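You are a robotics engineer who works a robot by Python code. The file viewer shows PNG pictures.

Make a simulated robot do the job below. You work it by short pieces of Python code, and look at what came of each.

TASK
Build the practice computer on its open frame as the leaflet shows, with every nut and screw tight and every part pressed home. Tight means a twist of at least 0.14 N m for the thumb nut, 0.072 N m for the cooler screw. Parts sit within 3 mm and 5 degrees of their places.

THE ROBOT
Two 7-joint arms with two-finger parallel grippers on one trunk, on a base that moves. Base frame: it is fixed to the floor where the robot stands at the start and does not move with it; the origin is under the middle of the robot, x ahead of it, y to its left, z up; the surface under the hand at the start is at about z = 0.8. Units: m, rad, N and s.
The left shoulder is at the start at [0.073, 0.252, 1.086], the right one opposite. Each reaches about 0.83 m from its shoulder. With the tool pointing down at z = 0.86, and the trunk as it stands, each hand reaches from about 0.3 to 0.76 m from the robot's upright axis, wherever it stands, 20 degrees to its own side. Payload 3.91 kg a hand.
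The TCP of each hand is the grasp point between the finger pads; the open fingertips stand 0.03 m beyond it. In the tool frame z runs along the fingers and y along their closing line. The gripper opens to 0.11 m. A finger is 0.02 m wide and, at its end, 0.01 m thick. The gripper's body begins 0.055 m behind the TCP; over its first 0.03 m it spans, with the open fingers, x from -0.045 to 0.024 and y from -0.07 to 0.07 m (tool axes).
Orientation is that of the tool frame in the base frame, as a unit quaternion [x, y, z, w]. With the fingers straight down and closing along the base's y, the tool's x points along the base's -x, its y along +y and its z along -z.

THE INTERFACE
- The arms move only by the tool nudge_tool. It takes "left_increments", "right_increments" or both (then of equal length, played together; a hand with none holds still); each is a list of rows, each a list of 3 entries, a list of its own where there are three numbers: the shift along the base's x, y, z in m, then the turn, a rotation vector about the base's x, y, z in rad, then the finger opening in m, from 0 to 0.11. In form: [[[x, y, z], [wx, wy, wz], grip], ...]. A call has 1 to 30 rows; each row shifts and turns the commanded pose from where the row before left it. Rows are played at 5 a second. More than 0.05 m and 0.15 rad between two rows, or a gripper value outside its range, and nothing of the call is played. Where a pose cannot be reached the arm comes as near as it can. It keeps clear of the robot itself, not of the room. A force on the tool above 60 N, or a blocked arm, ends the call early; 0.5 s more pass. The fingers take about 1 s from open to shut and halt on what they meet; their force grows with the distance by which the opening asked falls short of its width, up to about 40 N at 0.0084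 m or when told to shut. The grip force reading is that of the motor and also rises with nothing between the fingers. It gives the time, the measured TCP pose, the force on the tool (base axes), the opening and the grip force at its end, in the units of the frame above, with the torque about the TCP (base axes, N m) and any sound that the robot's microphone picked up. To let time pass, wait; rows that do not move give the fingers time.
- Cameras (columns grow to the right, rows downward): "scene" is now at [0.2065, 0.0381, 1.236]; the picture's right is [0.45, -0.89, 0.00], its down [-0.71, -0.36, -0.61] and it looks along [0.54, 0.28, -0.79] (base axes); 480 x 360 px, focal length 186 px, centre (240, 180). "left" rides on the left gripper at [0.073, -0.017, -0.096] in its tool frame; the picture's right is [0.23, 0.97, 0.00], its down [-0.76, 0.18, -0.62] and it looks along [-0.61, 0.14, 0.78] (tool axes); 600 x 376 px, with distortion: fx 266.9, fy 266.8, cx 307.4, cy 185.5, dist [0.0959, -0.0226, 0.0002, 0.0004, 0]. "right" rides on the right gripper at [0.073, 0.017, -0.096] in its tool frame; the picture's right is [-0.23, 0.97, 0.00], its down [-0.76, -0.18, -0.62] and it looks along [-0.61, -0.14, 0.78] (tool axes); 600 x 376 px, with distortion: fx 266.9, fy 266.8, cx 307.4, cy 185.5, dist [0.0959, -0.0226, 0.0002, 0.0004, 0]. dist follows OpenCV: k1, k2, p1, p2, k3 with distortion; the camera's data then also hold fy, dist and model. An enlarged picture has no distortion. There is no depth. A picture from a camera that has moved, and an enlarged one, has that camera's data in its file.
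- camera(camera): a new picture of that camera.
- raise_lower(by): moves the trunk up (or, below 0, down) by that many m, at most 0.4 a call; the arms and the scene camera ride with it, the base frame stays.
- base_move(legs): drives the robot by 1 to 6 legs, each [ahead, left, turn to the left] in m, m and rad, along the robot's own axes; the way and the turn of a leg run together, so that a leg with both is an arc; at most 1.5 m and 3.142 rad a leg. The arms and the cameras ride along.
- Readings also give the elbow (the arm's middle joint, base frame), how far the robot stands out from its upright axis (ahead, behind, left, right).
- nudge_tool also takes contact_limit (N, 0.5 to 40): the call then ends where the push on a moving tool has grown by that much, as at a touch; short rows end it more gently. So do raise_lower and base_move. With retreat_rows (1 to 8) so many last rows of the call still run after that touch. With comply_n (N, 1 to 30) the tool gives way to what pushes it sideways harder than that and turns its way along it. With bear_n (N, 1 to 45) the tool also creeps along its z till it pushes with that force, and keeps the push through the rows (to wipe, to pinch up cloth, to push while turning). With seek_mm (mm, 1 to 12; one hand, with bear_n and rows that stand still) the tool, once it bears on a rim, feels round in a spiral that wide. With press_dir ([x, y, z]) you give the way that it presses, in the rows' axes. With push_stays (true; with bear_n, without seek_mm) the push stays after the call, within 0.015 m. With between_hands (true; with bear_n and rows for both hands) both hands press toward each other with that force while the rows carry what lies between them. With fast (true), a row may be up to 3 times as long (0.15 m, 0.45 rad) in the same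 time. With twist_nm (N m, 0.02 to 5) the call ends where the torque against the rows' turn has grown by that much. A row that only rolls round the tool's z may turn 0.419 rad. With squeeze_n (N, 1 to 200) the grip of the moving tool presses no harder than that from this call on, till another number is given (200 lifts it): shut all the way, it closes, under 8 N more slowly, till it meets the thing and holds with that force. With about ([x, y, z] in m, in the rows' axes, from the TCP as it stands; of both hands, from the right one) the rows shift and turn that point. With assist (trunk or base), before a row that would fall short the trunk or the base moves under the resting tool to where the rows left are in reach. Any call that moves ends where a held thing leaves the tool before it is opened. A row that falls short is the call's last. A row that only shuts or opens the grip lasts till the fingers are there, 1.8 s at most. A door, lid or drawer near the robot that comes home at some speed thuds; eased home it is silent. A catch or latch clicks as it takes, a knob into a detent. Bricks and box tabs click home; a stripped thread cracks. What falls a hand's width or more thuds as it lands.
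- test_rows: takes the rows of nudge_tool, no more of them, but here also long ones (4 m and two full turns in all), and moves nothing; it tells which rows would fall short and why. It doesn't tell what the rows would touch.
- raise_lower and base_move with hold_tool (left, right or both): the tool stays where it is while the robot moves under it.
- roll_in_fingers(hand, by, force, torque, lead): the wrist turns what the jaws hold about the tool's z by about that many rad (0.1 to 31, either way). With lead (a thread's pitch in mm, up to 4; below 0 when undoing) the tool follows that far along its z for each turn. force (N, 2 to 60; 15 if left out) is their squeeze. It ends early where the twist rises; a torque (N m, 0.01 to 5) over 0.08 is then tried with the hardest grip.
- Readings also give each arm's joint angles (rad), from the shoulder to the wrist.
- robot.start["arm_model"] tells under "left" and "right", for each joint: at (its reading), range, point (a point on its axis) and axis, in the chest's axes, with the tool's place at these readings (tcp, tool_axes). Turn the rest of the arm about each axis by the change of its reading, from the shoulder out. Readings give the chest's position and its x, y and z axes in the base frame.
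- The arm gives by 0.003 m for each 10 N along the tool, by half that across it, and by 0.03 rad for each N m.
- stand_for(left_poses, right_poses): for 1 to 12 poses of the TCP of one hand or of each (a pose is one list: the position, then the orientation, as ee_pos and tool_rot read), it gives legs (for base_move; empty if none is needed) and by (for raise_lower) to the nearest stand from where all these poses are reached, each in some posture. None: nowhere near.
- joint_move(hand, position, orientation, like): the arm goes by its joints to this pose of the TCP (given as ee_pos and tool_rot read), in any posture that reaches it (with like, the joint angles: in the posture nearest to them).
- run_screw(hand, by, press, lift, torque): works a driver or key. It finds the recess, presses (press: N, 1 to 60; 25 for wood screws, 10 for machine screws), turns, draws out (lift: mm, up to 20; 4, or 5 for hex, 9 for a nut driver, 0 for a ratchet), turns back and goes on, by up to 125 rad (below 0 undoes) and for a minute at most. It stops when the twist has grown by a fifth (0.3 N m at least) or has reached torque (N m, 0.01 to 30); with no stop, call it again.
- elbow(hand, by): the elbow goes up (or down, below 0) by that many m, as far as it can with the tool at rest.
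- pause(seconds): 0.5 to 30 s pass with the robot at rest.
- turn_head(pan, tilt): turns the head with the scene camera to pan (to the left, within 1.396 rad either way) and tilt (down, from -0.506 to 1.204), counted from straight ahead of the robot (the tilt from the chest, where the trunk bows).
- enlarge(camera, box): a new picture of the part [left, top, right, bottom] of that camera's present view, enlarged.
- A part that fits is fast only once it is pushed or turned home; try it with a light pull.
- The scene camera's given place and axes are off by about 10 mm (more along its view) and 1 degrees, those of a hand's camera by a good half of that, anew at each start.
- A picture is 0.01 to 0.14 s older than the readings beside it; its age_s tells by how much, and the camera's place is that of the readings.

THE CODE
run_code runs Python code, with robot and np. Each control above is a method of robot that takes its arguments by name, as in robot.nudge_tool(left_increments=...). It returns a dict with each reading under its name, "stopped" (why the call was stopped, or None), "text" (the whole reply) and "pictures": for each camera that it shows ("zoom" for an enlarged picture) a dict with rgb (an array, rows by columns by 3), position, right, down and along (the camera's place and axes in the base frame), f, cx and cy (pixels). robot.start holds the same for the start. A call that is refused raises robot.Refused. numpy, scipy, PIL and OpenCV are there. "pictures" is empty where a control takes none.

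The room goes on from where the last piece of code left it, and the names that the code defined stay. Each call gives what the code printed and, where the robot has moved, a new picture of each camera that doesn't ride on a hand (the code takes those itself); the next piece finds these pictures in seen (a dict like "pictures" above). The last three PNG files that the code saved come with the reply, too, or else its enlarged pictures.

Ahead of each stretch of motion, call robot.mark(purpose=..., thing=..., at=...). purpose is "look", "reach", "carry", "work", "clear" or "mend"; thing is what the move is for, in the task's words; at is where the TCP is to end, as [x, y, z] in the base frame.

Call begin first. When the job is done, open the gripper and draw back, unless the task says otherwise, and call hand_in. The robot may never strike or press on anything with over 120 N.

Request:
begin()

```text
The code runs in /workdir/runs/start0.
t: 0.0
left_ee_pos: [0.4175, 0.2813, 1.0659]
left_tool_rot: [-0.001, 1.0, 0.0, 0.0]
left_wrist_force: [0.8, -0.3, -0.9]
left_moment: [-0.03, 0.01, -0.02]
left_width: 0.1097
left_finger_force: 0.0
left_joint angles: [2.196, 0.998, -1.117, 2.047, 1.878, -2.011, 1.129]
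left_elbow: [0.2719, 0.5167, 1.1174]
right_ee_pos: [0.3513, -0.1003, 1.08]
right_tool_rot: [0.0, 1.0, 0.0, 0.0]
right_wrist_force: [-0.2, -0.4, -0.2]
right_moment: [-0.03, -0.01, -0.03]
right_width: 0.1101
right_finger_force: 0.0
right_joint angles: [2.196, 0.447, -1.03, 2.117, -1.173, 2.011, -1.36]
right_elbow: [0.3806, -0.373, 1.1299]
trunk travel left (down, up): [-0.35, 0.164]
robot x, y, heading: [-0.0003, -0.0021, 0.0]
stands out: [0.467, 0.306, 0.592, 0.446]
chest position: [0.0558, 0.0, 1.0957]
chest axes: [[0.8595, 0.0, -0.5112], [0.0, 1.0, 0.0], [0.5112, 0.0, 0.8595]]
head pan, tilt: [0.471, 0.918]
at 0 s; pictures: scene
```

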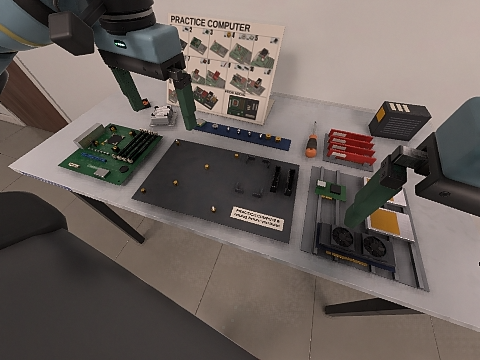

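```python
from PIL import Image
import cv2, json
print(robot.start.keys())
print(robot.start['arm_model'])
def save(p,name):
    Image.fromarray(np.asarray(p['rgb']).astype(np.uint8)).save(name)
r=robot.enlarge(camera='scene',box=[160,5,290,125]); save(r['pictures']['zoom'],'leaf.png'); print(r['text'])
r=robot.camera(camera='left'); save(r['pictures']['left'],'l.png'); print({k:v for k,v in r['pictures']['left'].items() if k!='rgb'})
r=robot.camera(camera='right'); save(r['pictures']['right'],'r.png')
```

```text
dict_keys(['stopped', 'text', 't', 'left_ee_pos', 'left_tool_rot', 'left_wrist_force', 'left_moment', 'left_width', 'left_finger_force', 'left_joint angles', 'left_elbow', 'right_ee_pos', 'right_tool_rot', 'right_wrist_force', 'right_moment', 'right_width', 'right_finger_force', 'right_joint angles', 'right_elbow', 'trunk travel left (down, up)', 'robot x, y, heading', 'stands out', 'chest position', 'chest axes', 'head pan, tilt', 'pictures', 'arm_model'])
{'left': {'at': [2.19562, 0.9978, -1.11719, 2.04657, 1.87728, -2.0101, 1.12923], 'range': [[-1.15192, 2.96706], [-0.40143, 2.56563], [-2.56563, 2.56563], [0.03491, 2.51327], [-2.86234, 2.86234], [-2.00713, 2.00713], [-3.00197, 3.00197]], 'point': [[0.02, 0.182, 0.0], [0.02, 0.252, 0.0], [0.0639, 0.3359, 0.0317], [0.177, 0.517, 0.1294], [0.205, 0.4523, 0.2042], [0.2291, 0.2814, 0.3219], [0.2572, 0.2814, 0.2747]], 'axis': [[0.0, -1.0, 0.0], [-0.5849, 0.0, 0.8111], [-0.4397, -0.8403, -0.3171], [0.8244, -0.2375, -0.5137], [-0.1154, 0.8181, -0.5634], [-0.777, -0.4277, -0.4619], [-0.511, 0.0001, 0.8596]], 'slides': [False, False, False, False, False, False, False], 'tcp': [0.3262, 0.2814, 0.1586], 'tool_axes': [[-0.8596, -0.0004, -0.511], [-0.0003, 1.0, -0.0003], [0.511, -0.0001, -0.8596]]}, 'right': {'at': [2.1958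, 0.4475, -1.03009, 2.11761, -1.17216, 2.00992, -1.35909], 'range': [[-1.15192, 2.96706], [-0.40143, 2.56563], [-2.56563, 2.56563], [0.03491, 2.51327], [-2.86234, 2.86234], [-2.00713, 2.00713], [-3.00197, 3.00197]], 'point': [[0.02, -0.182, 0.0], [0.02, -0.252, 0.0], [0.093, -0.2952, 0.0527], [0.2633, -0.3728, 0.1946], [0.2446, -0.2849, 0.2443], [0.1652, -0.0999, 0.3002], [0.1933, -0.1, 0.253]], 'axis': [[0.0, -1.0, 0.0], [0.5851, 0.0, -0.811], [0.7311, -0.4328, 0.5275], [-0.6823, -0.4641, 0.5649], [-0.3804, 0.8852, 0.2677], [-0.8402, -0.2098, -0.5001], [0.5116, -0.0006, -0.8592]], 'slides': [False, False, False, False, False, False, False], 'tcp': [0.2624, -0.1, 0.137], 'tool_axes': [[-0.8592, 0.0003, -0.5116], [0.0005, 1.0, -0.0004], [0.5116, -0.0006, -0.8592]]}}
3.00 times; it has an f, cx and cy of its own
{'position': array([0.3458, 0.265 , 1.1611]), 'right': array([-0.2274,  0.9738, -0.0013]), 'down': array([0.7618, 0.1787, 0.6227]), 'along': array([ 0.6066,  0.1406, -0.7824]), 'f': 266.9, 'cx': 307.4, 'cy': 185.5, 'fy': 266.8, 'dist': array([ 0.0959, -0.0226,  0.0002,  0.0004,  0.    ]), 'model': 'radial', 'age_s': 0.037}
at 0 s; pictures: leaf.png, l.png, r.png
```

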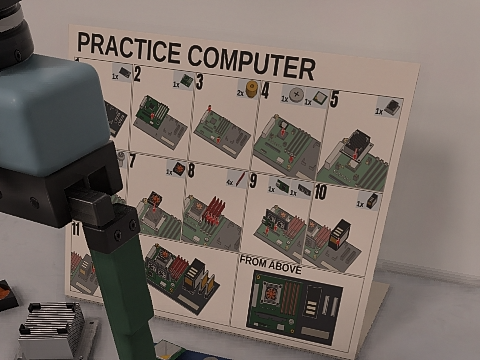

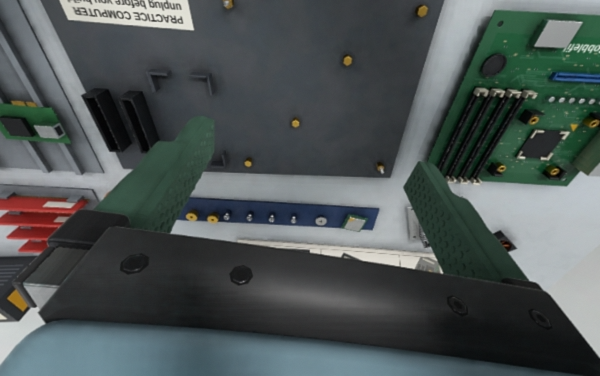

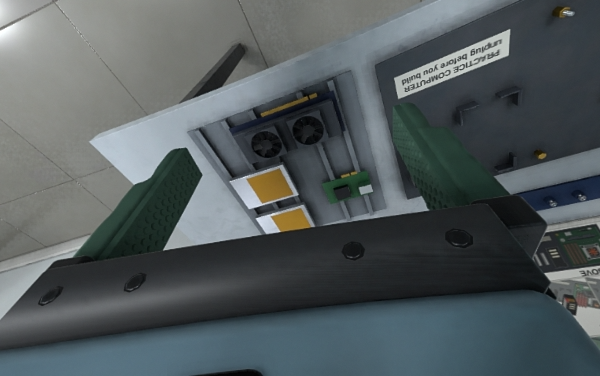

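```python
def zoom(cam,box,name,scale=2):
    r=robot.enlarge(camera=cam,box=box); p=r['pictures']['zoom']
    im=Image.fromarray(np.asarray(p['rgb']).astype(np.uint8))
    if scale!=1: im=im.resize((int(im.width*scale),int(im.height*scale)),Image.LANCZOS)
    im.save(name); return p
p=zoom('scene',[190,22,240,60],'a.png'); print({k:v for k,v in p.items() if k!='rgb'}, p['rgb'].shape)
p=zoom('scene',[230,25,282,72],'b.png')
p=zoom('scene',[195,55,245,92],'c.png')
```

```text
{'position': array([0.2065, 0.0381, 1.236 ]), 'right': array([ 0.4547, -0.8906,  0.    ]), 'down': array([-0.7072, -0.361 , -0.6079]), 'along': array([ 0.5414,  0.2764, -0.794 ]), 'f': 1759.9, 'cx': 476.8, 'cy': 1496.8, 'age_s': 0.018} (360, 480, 3)
at 0 s; pictures: a.png, b.png, c.png
```

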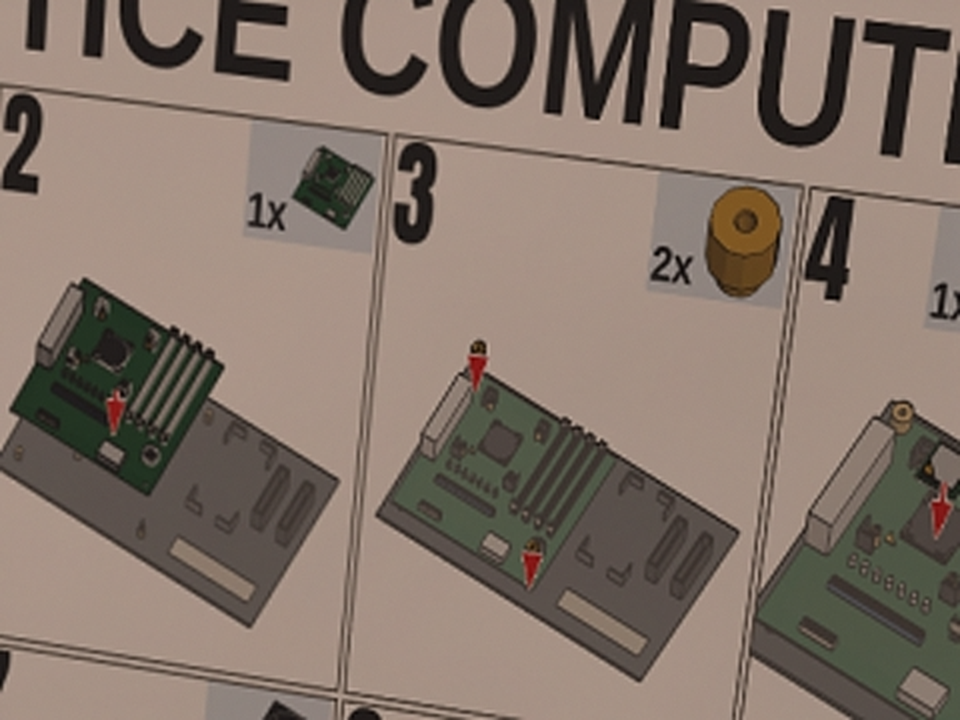

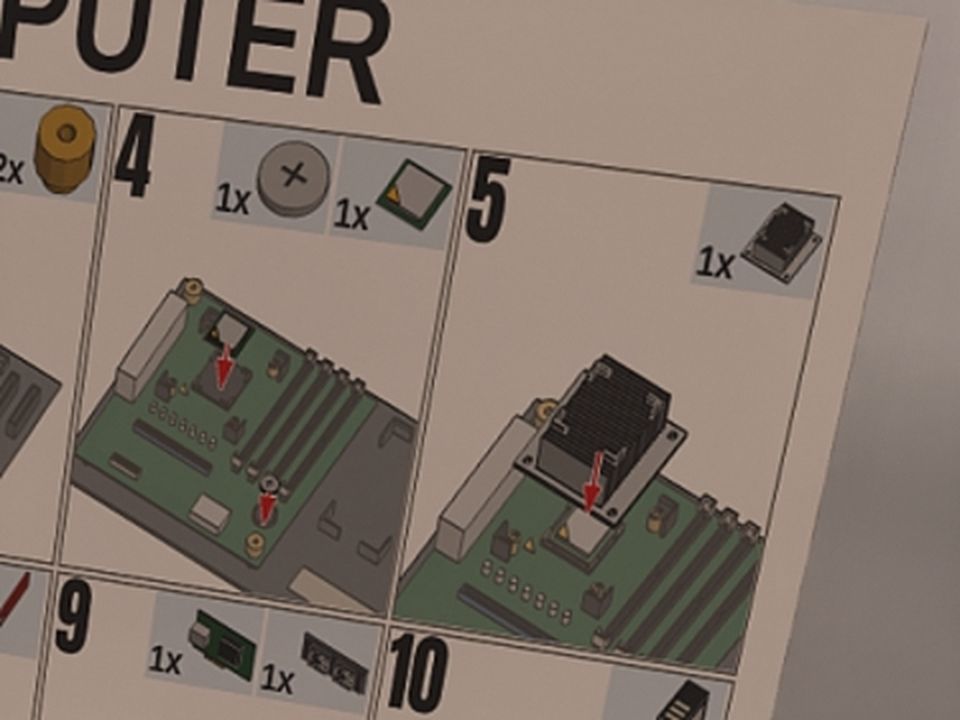

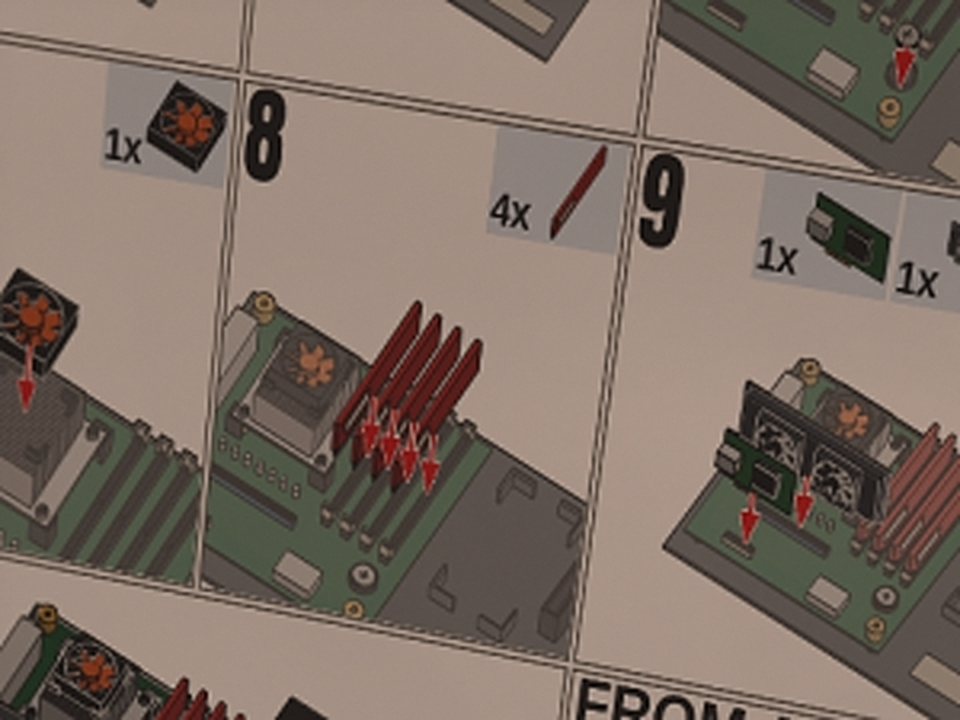

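```python
p=zoom('scene',[222,58,272,96],'a.png')
p=zoom('scene',[218,86,268,124],'b.png')
p=zoom('scene',[178,80,228,118],'c.png')
```

```text
at 0 s; pictures: a.png, b.png, c.png
```

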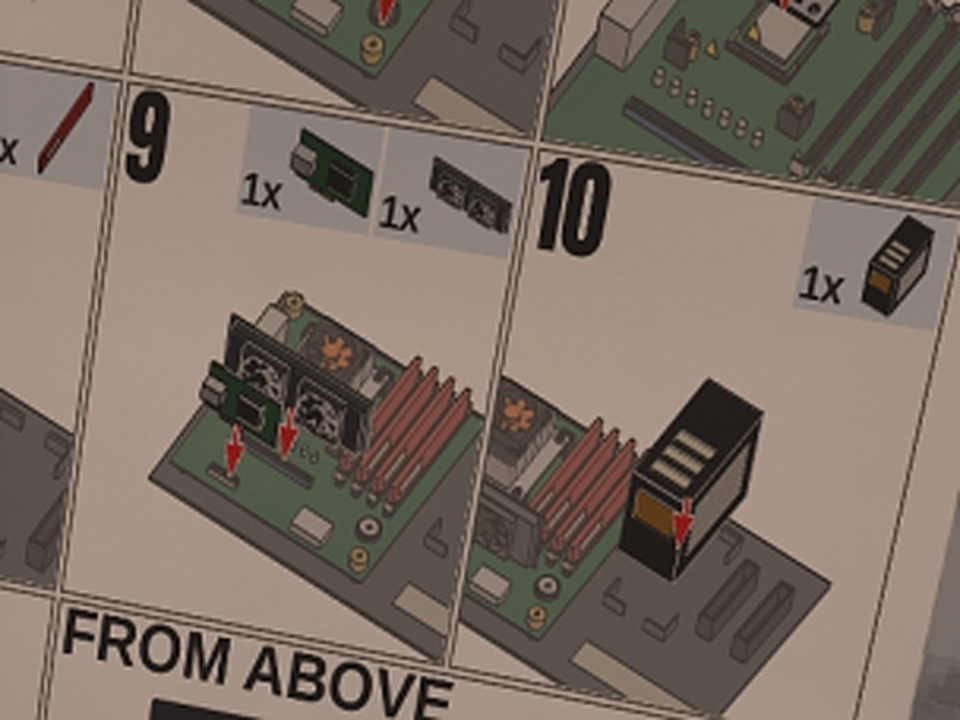

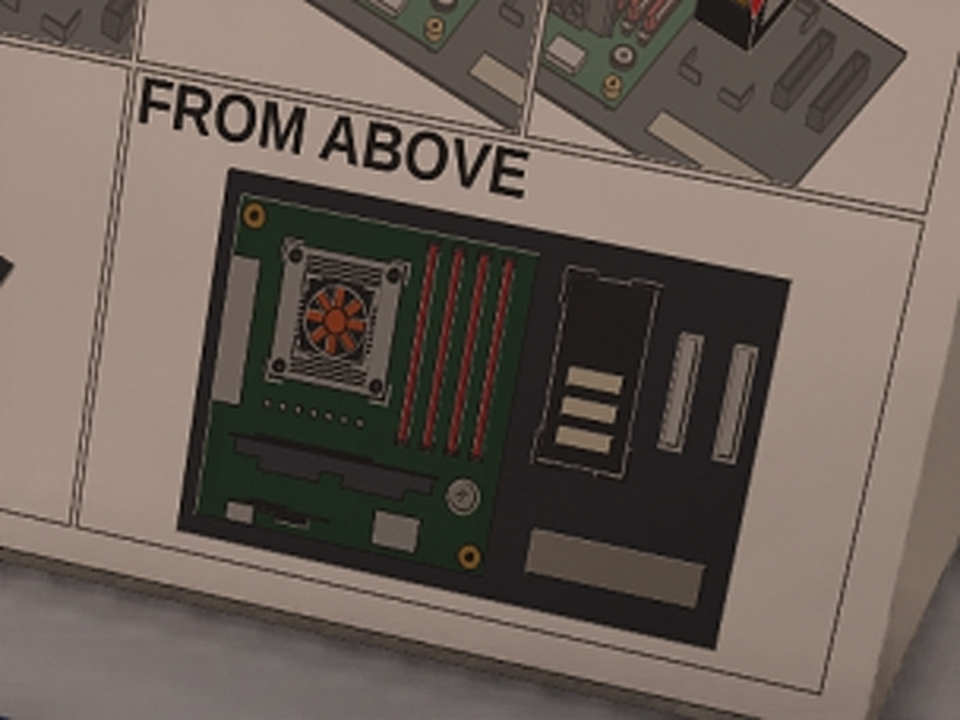

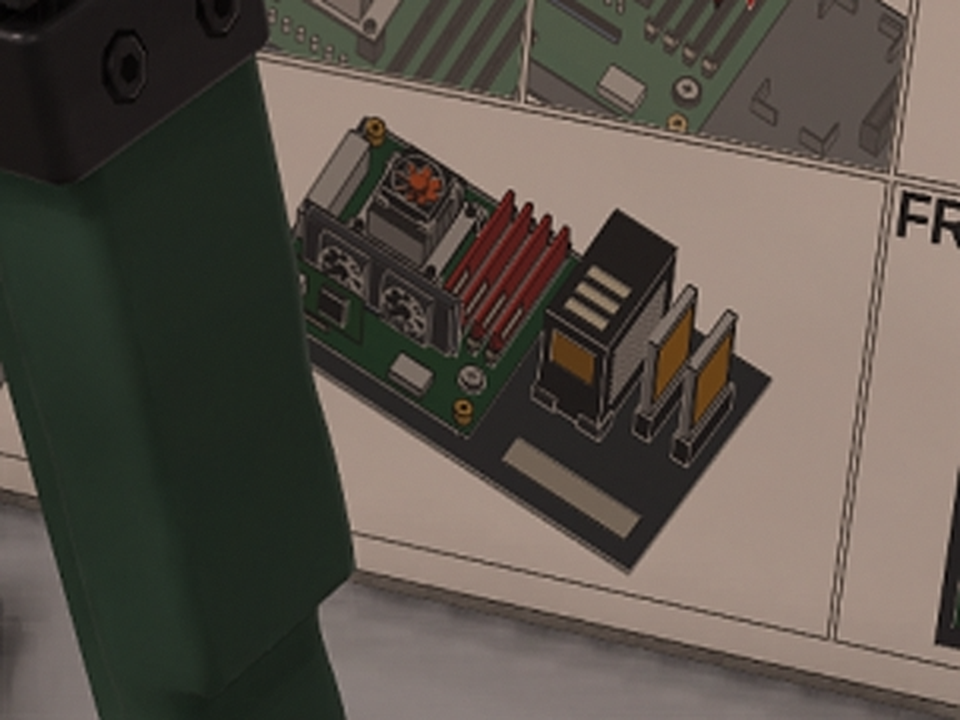

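```python
p=zoom('scene',[50,100,190,205],'a.png')
p=zoom('scene',[125,120,305,255],'b.png')
p=zoom('scene',[290,95,450,215],'c.png')
```

```text
at 0 s; pictures: a.png, b.png, c.png
```

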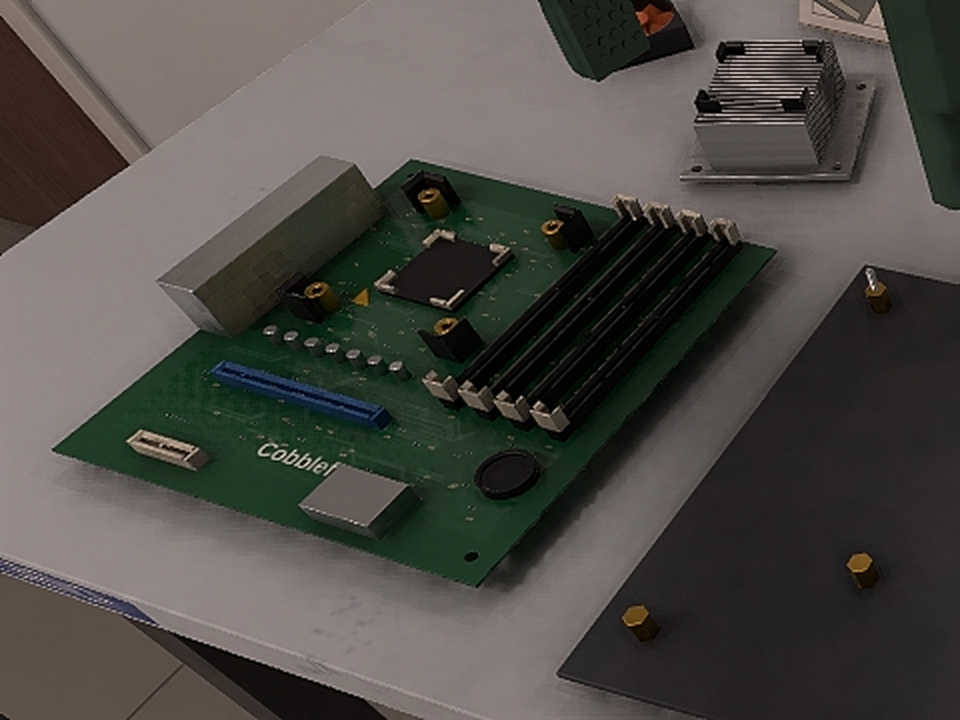

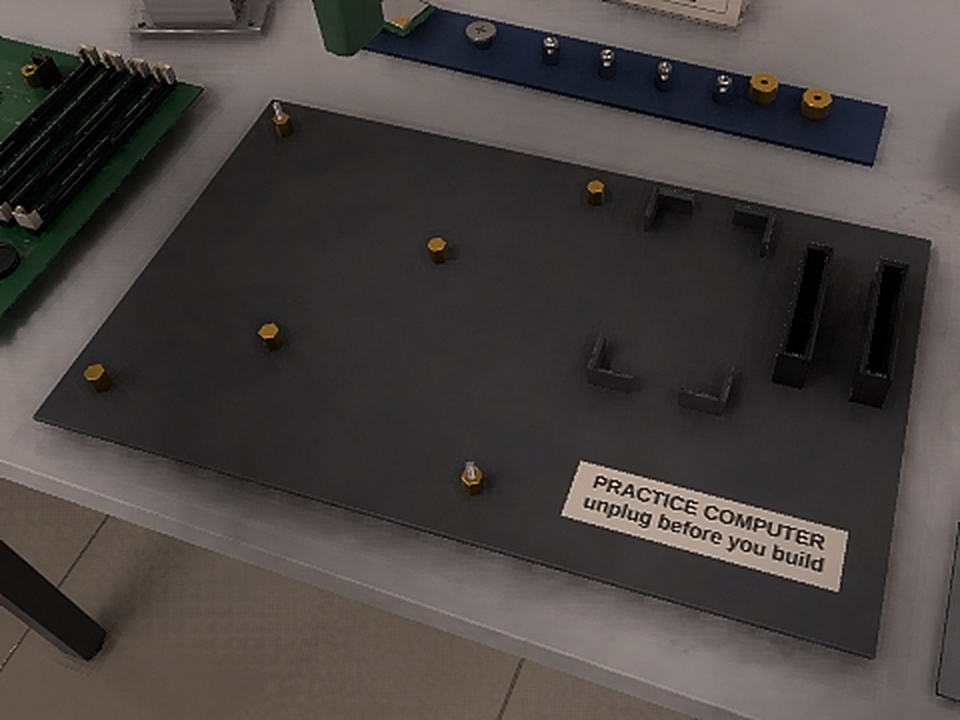

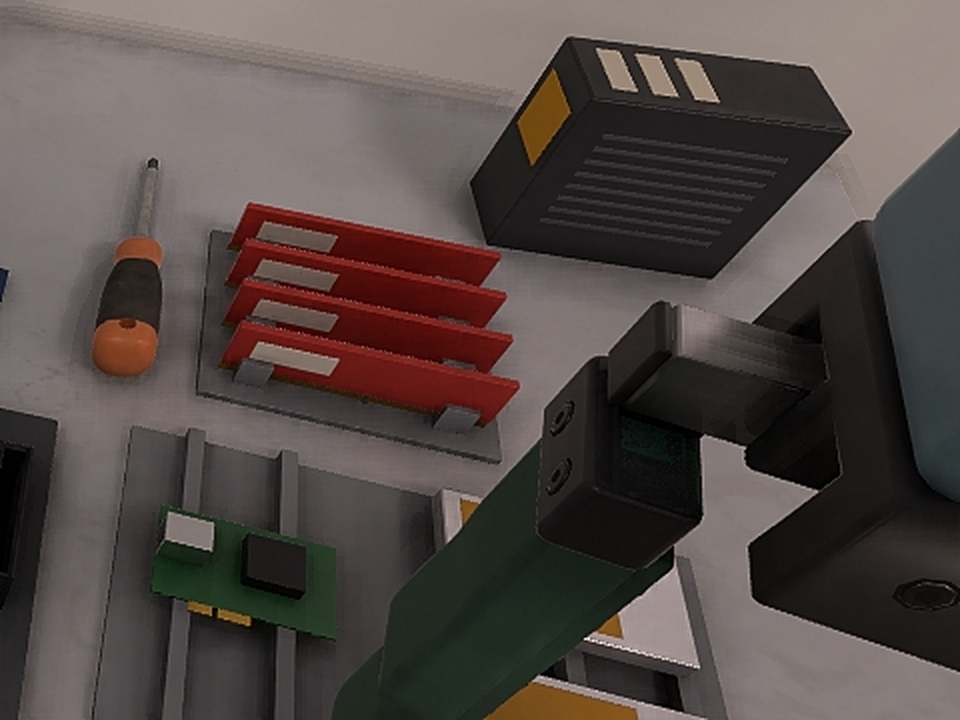

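```python
p=zoom('scene',[295,160,455,300],'a.png')
p=zoom('right',[190,60,390,240],'b.png')
p=zoom('left',[170,185,390,260],'c.png')
```

```text
at 0 s; pictures: a.png, b.png, c.png
```

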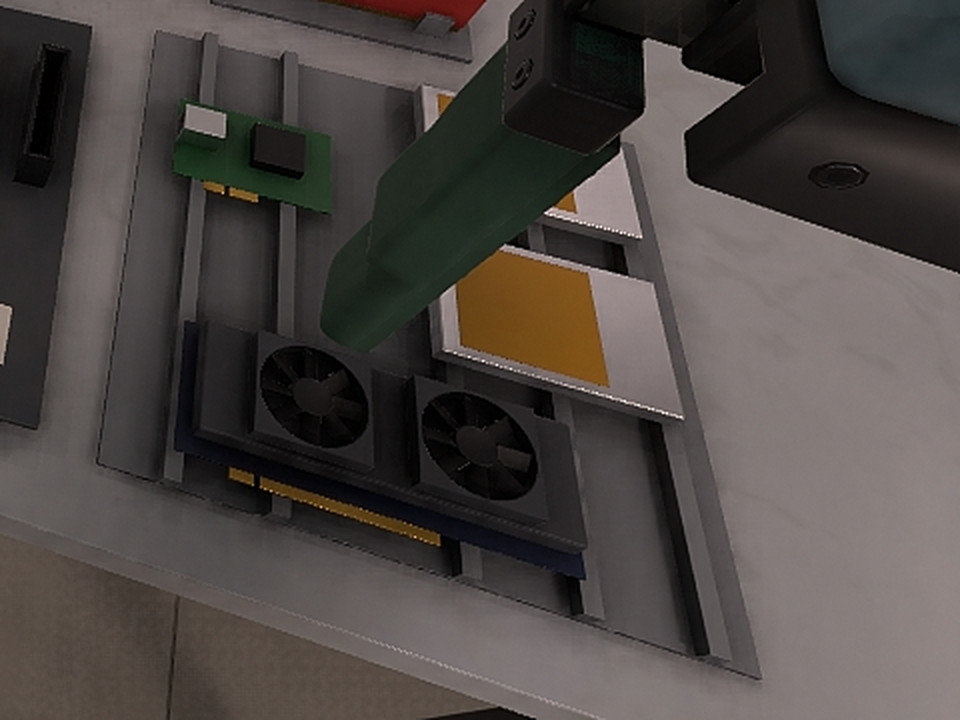

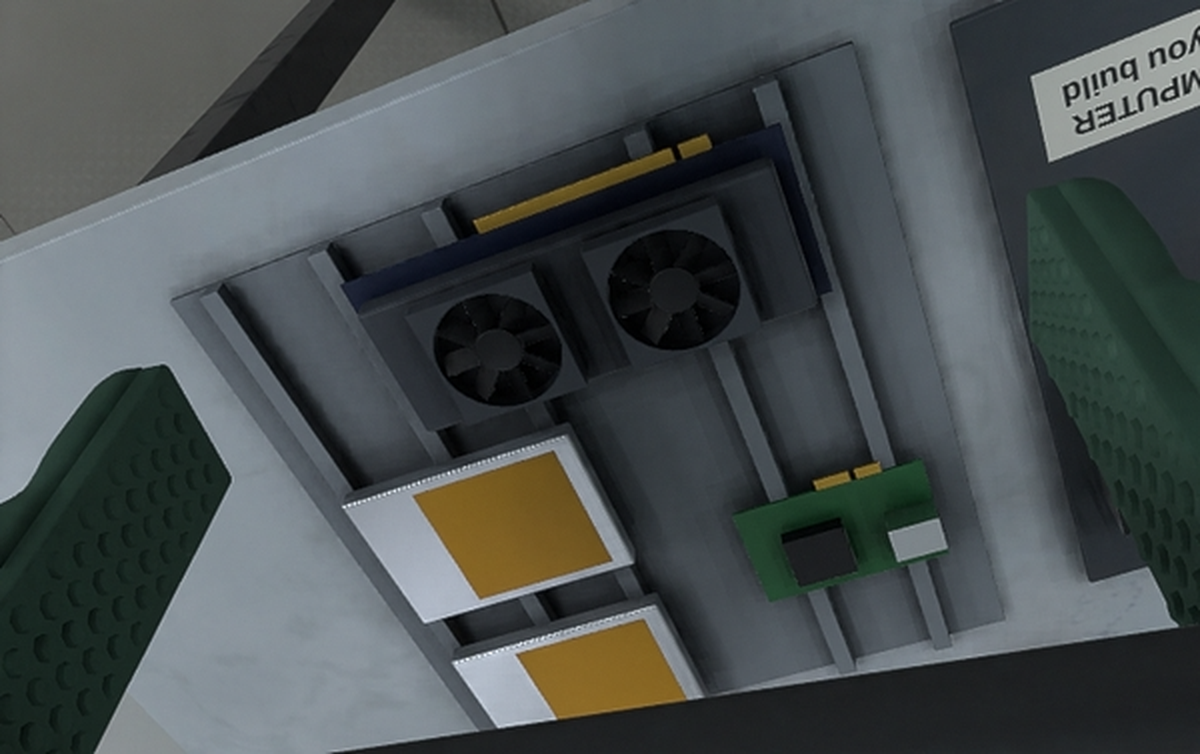

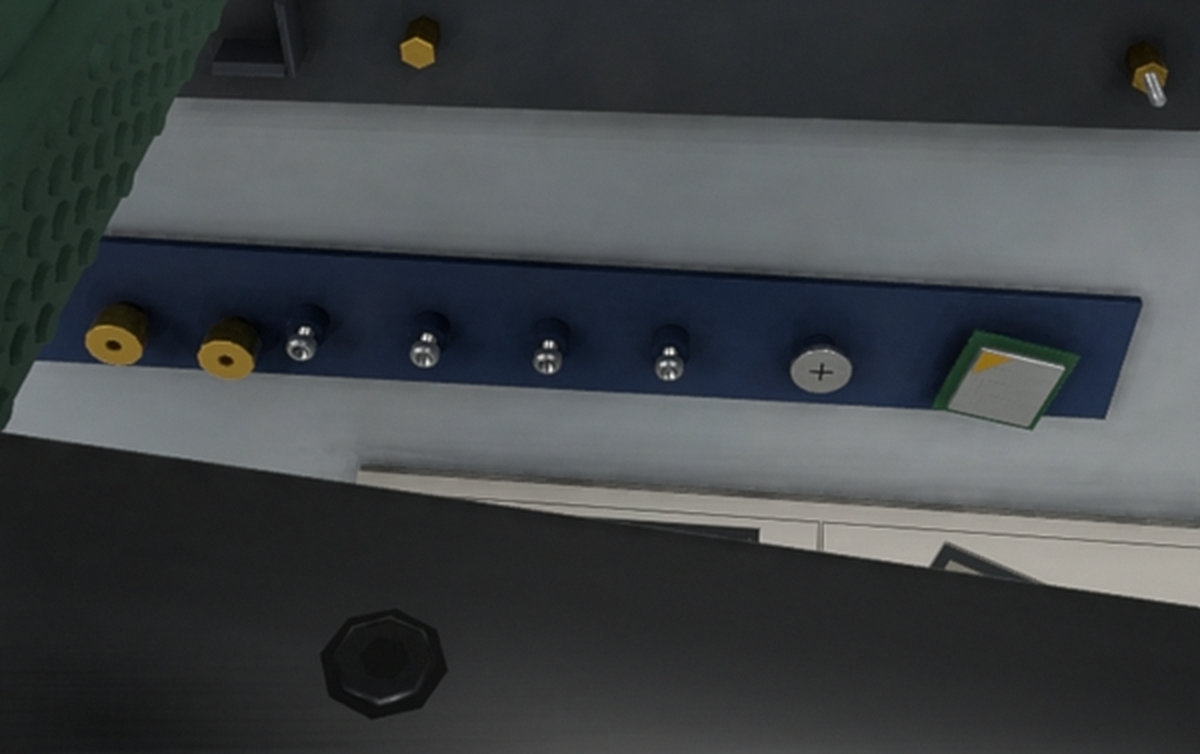

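```python
from scipy.spatial.transform import Rotation as Rot
from scipy.optimize import least_squares
from PIL import ImageDraw
np.set_printoptions(precision=4,suppress=True,linewidth=160)
P={}
def Z(cam,box,name,scale=2):
    r=robot.enlarge(camera=cam,box=[int(round(b)) for b in box]); p=dict(r['pictures']['zoom'])
    im=Image.fromarray(np.asarray(p['rgb']).astype(np.uint8))
    if scale!=1: im=im.resize((int(im.width*scale),int(im.height*scale)),Image.BICUBIC)
    p['scale']=scale; p['cam']=cam; p['im']=im; P[name]=p
    im.save(name+'.png'); return p
def C(cam,name,scale=2):
    r=robot.camera(camera=cam); p=dict(r['pictures'][cam])
    im=Image.fromarray(np.asarray(p['rgb']).astype(np.uint8))
    if scale!=1: im=im.resize((int(im.width*scale),int(im.height*scale)),Image.BICUBIC)
    p['scale']=scale; p['cam']=cam; p['im']=im; P[name]=p
    im.save(name+'.png'); return p
def camR(p): return np.array([p['right'],p['down'],p['along']],float).T
def ray_cam(p,u,v):
    s=p['scale']; u=u/s; v=v/s
    x=(u-p['cx'])/p['f']; y=(v-p['cy'])/p.get('fy',p['f'])
    if 'dist' in p and p['dist'] is not None:
        q=cv2.undistortPoints(np.array([[[x,y]]],float),np.eye(3),np.array(p['dist'],float)); x,y=q[0,0]
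    return np.array([x,y,1.])
def ray(p,u,v):
    if isinstance(p,str): p=P[p]
    d=camR(p)@ray_cam(p,u,v); return np.array(p['position'],float),d/np.linalg.norm(d)
def onz(p,u,v,z):
    o,d=ray(p,u,v); return o+d*(z-o[2])/d[2]
def tri(*obs):
    A=np.zeros((3,3)); b=np.zeros(3); rs=[]
    for p,u,v in obs:
        o,d=ray(p,u,v); M=np.eye(3)-np.outer(d,d); A+=M; b+=M@o; rs.append((o,M))
    x=np.linalg.solve(A,b); return x,np.array([np.linalg.norm(M@(x-o)) for o,M in rs])
def proj(p,X):
    if isinstance(p,str): p=P[p]
    c=camR(p).T@(np.array(X,float)-p['position']); x,y=c[0]/c[2],c[1]/c[2]
    if 'dist' in p and p['dist'] is not None:
        k1,k2,p1,p2,k3=p['dist']; r2=x*x+y*y; k=1+k1*r2+k2*r2*r2+k3*r2**3
        x,y=x*k+2*p1*x*y+p2*(r2+2*x*x), y*k+p1*(r2+2*y*y)+2*p2*x*y
    return np.array([x*p['f']+p['cx'],y*p.get('fy',p['f'])+p['cy']])*p['scale']
p=Z('left',[200,0,460,190],'l0a'); print({k:v for k,v in p.items() if k not in('rgb','im')})
p=Z('left',[420,0,600,200],'l0b')
p=Z('scene',[125,120,305,255],'s0a')
```

```text
{'position': array([0.3458, 0.265 , 1.1611]), 'right': array([-0.2274,  0.9738, -0.0013]), 'down': array([0.7618, 0.1787, 0.6227]), 'along': array([ 0.6066,  0.1406, -0.7824]), 'f': 548.9, 'cx': 256.2, 'cy': 367.3, 'age_s': 0.037, 'scale': 2, 'cam': 'left'}
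at 0 s; pictures: l0a.png, l0b.png, s0a.png
```

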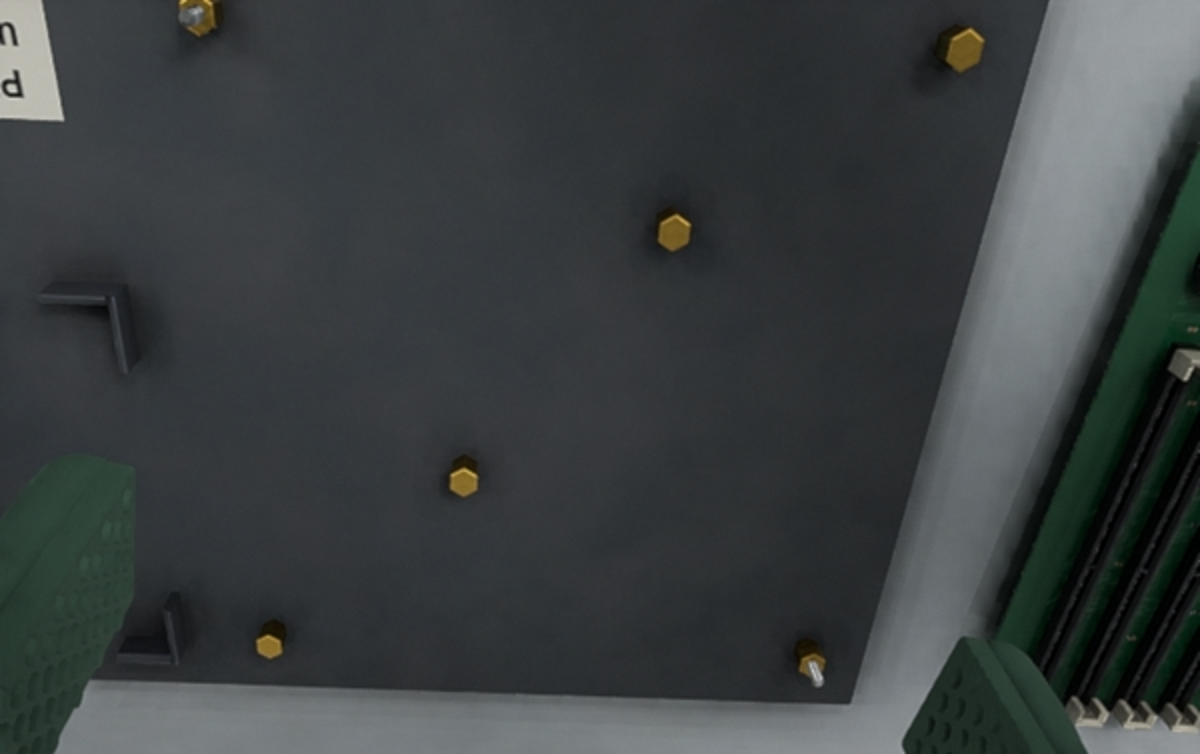

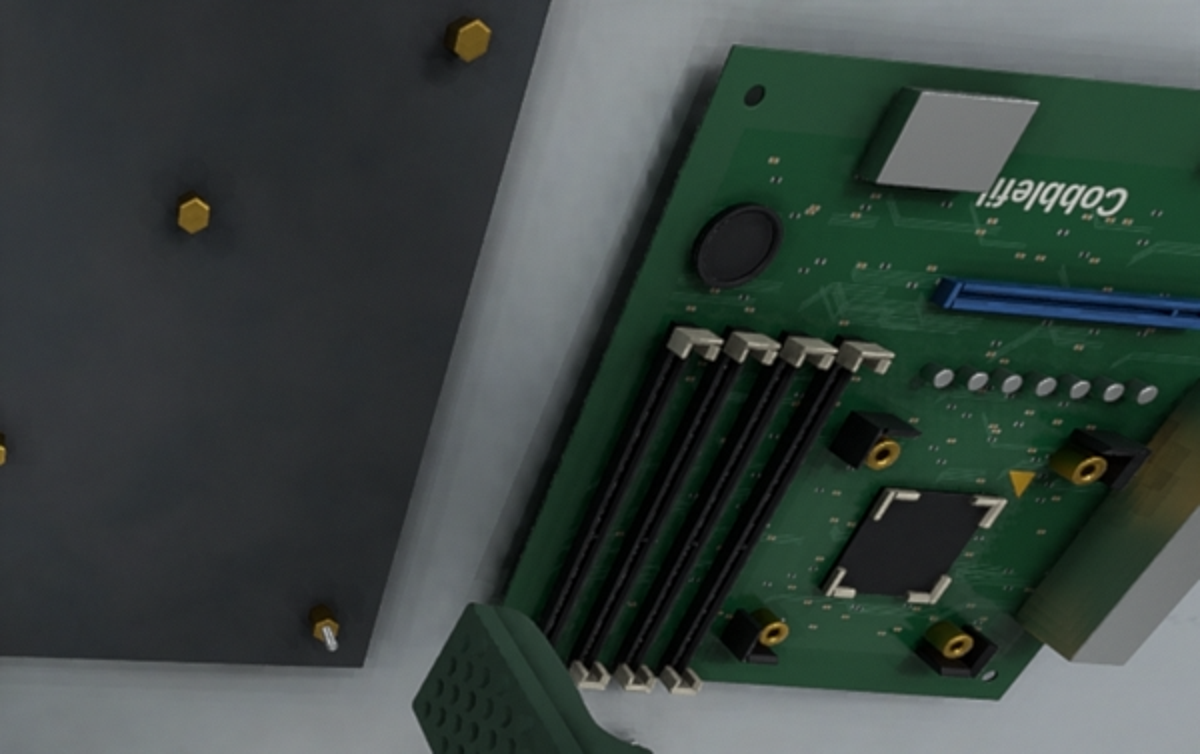

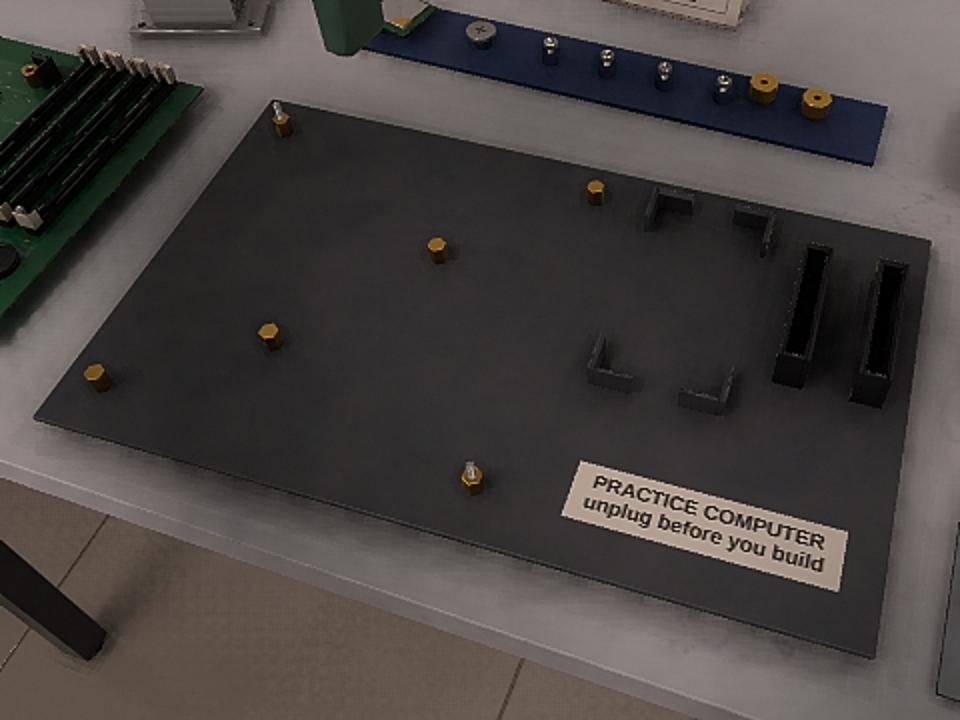

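```python
pairs={'so_nl':((964,49),(95,372)),'so_m1':((675,232),(268,331)),'so_m2':((464,482),(437,245)),'so_fr':((269,646),(596,187)),
 'stud_fl_base':((812,664),(281,121)),'stud_fl_top':((818,680),(277,105)),'stud_nr_top':((191,15),(470,466)),'stud_nr_base':((198,16),(472,476)),'corner_fl':((851,703),(272,100))}
for k,(a,b) in pairs.items(): print(k,*tri(('l0a',*a),('s0a',*b)))
p=Z('scene',[50,100,190,205],'s0b')
pairs={'hole_nr':((755,95),(471,556)),'corner_nr':((733,45),(478,585)),'corner_fl':((1000,698),(411,160)),'post_fl':((956,644),(430,196)),'post_fr':((773,632),(553,227)),'post_nl':((1089,469),(318,290)),'post_nr':((884,454),(446,326)),'bat':((739,245),(508,472))}
for k,(a,b) in pairs.items(): print(k,*tri(('l0b',*a),('s0b',*b)))
```

```text
so_nl [0.3481 0.3948 0.8217] [0.0099 0.0099]
so_m1 [0.4072 0.3325 0.8269] [0.0096 0.0096]
so_m2 [0.4944 0.2877 0.831 ] [0.0084 0.0084]
so_fr [0.5724 0.2316 0.832 ] [0.0074 0.0074]
stud_fl_base [0.5305 0.4211 0.8388] [0.0087 0.0087]
stud_fl_top [0.5289 0.4191 0.8524] [0.0079 0.0079]
stud_nr_top [0.3855 0.1965 0.8313] [0.0091 0.0091]
stud_nr_base [0.3861 0.1965 0.8218] [0.0098 0.0098]
corner_fl [0.5483 0.4453 0.8318] [0.0082 0.0082]
hole_nr [0.3428 0.4894 0.8077] [0.01 0.01]
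corner_nr [0.3333 0.475  0.8077] [0.0098 0.0098]
corner_fl [0.5157 0.7275 0.8155] [0.0093 0.0093]
post_fl [0.4901 0.6727 0.8284] [0.0094 0.0094]
post_fr [0.496  0.5886 0.8372] [0.0092 0.0092]
post_nl [0.4208 0.6793 0.8148] [0.0093 0.0093]
post_nr [0.4293 0.5947 0.822 ] [0.0097 0.0097]
bat [0.3806 0.5065 0.814 ] [0.0094 0.0094]
at 0 s; pictures: s0b.png
```

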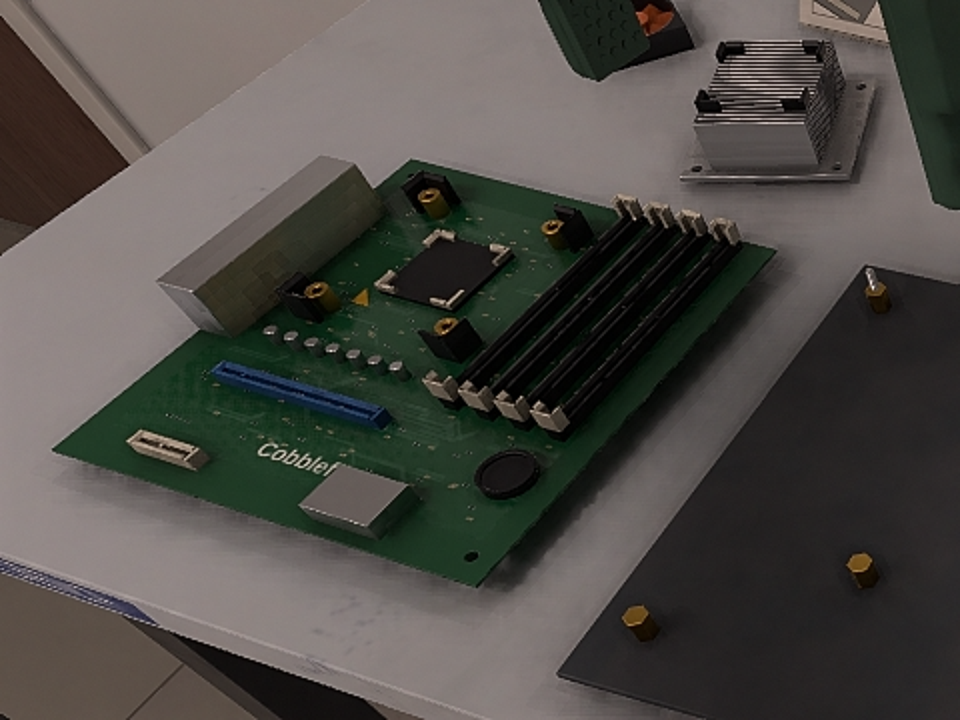

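```python
import time, pickle, os
print(os.cpu_count())
SIZE={'scene':(480,360),'left':(600,376),'right':(600,376)}
F0={'scene':186.,'left':266.9,'right':266.9}
def mosaic(cam,name,mag=3,region=None,show=False):
    W,H=SIZE[cam]; x0,y0,x1,y1=region or (0,0,W,H)
    tw,th=W/mag,H/mag
    nx=int(np.ceil((x1-x0)/(tw*0.9))); ny=int(np.ceil((y1-y0)/(th*0.9)))
    xs=np.linspace(x0,max(x0,x1-tw),nx); ys=np.linspace(y0,max(y0,y1-th),ny)
    tiles=[]
    for y in ys:
        for x in xs:
            r=robot.enlarge(camera=cam,box=[int(x),int(y),min(W,int(x+tw)),min(H,int(y+th))]); tiles.append(r['pictures']['zoom'])
    f=F0[cam]*mag
    xa=min(-t['cx']/t['f'] for t in tiles); xb=max((t['rgb'].shape[1]-t['cx'])/t['f'] for t in tiles)
    ya=min(-t['cy']/t['f'] for t in tiles); yb=max((t['rgb'].shape[0]-t['cy'])/t['f'] for t in tiles)
    cx,cy=-xa*f,-ya*f; Wm,Hm=int((xb-xa)*f),int((yb-ya)*f)
    acc=np.zeros((Hm,Wm,3),np.float32); wt=np.zeros((Hm,Wm),np.float32)
    for t in tiles:
        s=f/t['f']; h,w=t['rgb'].shape[:2]
        M=np.array([[s,0,cx-s*t['cx']+0.5*s-0.5],[0,s,cy-s*t['cy']+0.5*s-0.5]])
        wx=np.minimum(np.arange(w),np.arange(w)[::-1]); wy=np.minimum(np.arange(h),np.arange(h)[::-1])
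        ww=np.clip(np.minimum(wx[None,:],wy[:,None])-1,0,30).astype(np.float32)
        a=cv2.warpAffine(np.asarray(t['rgb']).astype(np.float32),M,(Wm,Hm),flags=cv2.INTER_CUBIC); b=cv2.warpAffine(ww,M,(Wm,Hm))
        acc+=a*b[...,None]; wt+=b
    rgb=np.clip(acc/np.maximum(wt,1e-6)[...,None],0,255).astype(np.uint8)
    t=tiles[0]; p={k:t[k] for k in('position','right','down','along')}; p.update(rgb=rgb,f=f,cx=cx,cy=cy,scale=1,cam=cam,im=Image.fromarray(rgb),ntiles=len(tiles))
    P[name]=p
    if show: p['im'].save(name+'.png')
    return p
t0=time.time()
p=mosaic('left','L0',3,show=True); print(time.time()-t0,p['ntiles'],p['rgb'].shape)
p=mosaic('right','R0',3); p=mosaic('scene','S0',5,(0,0,480,310),show=True); print(time.time()-t0,p['ntiles'],p['rgb'].shape)
```

```text
2
23.032320737838745 16 (1090, 1712, 3)
84.29031801223755 30 (1551, 2402, 3)
at 0 s; pictures: L0.png
```

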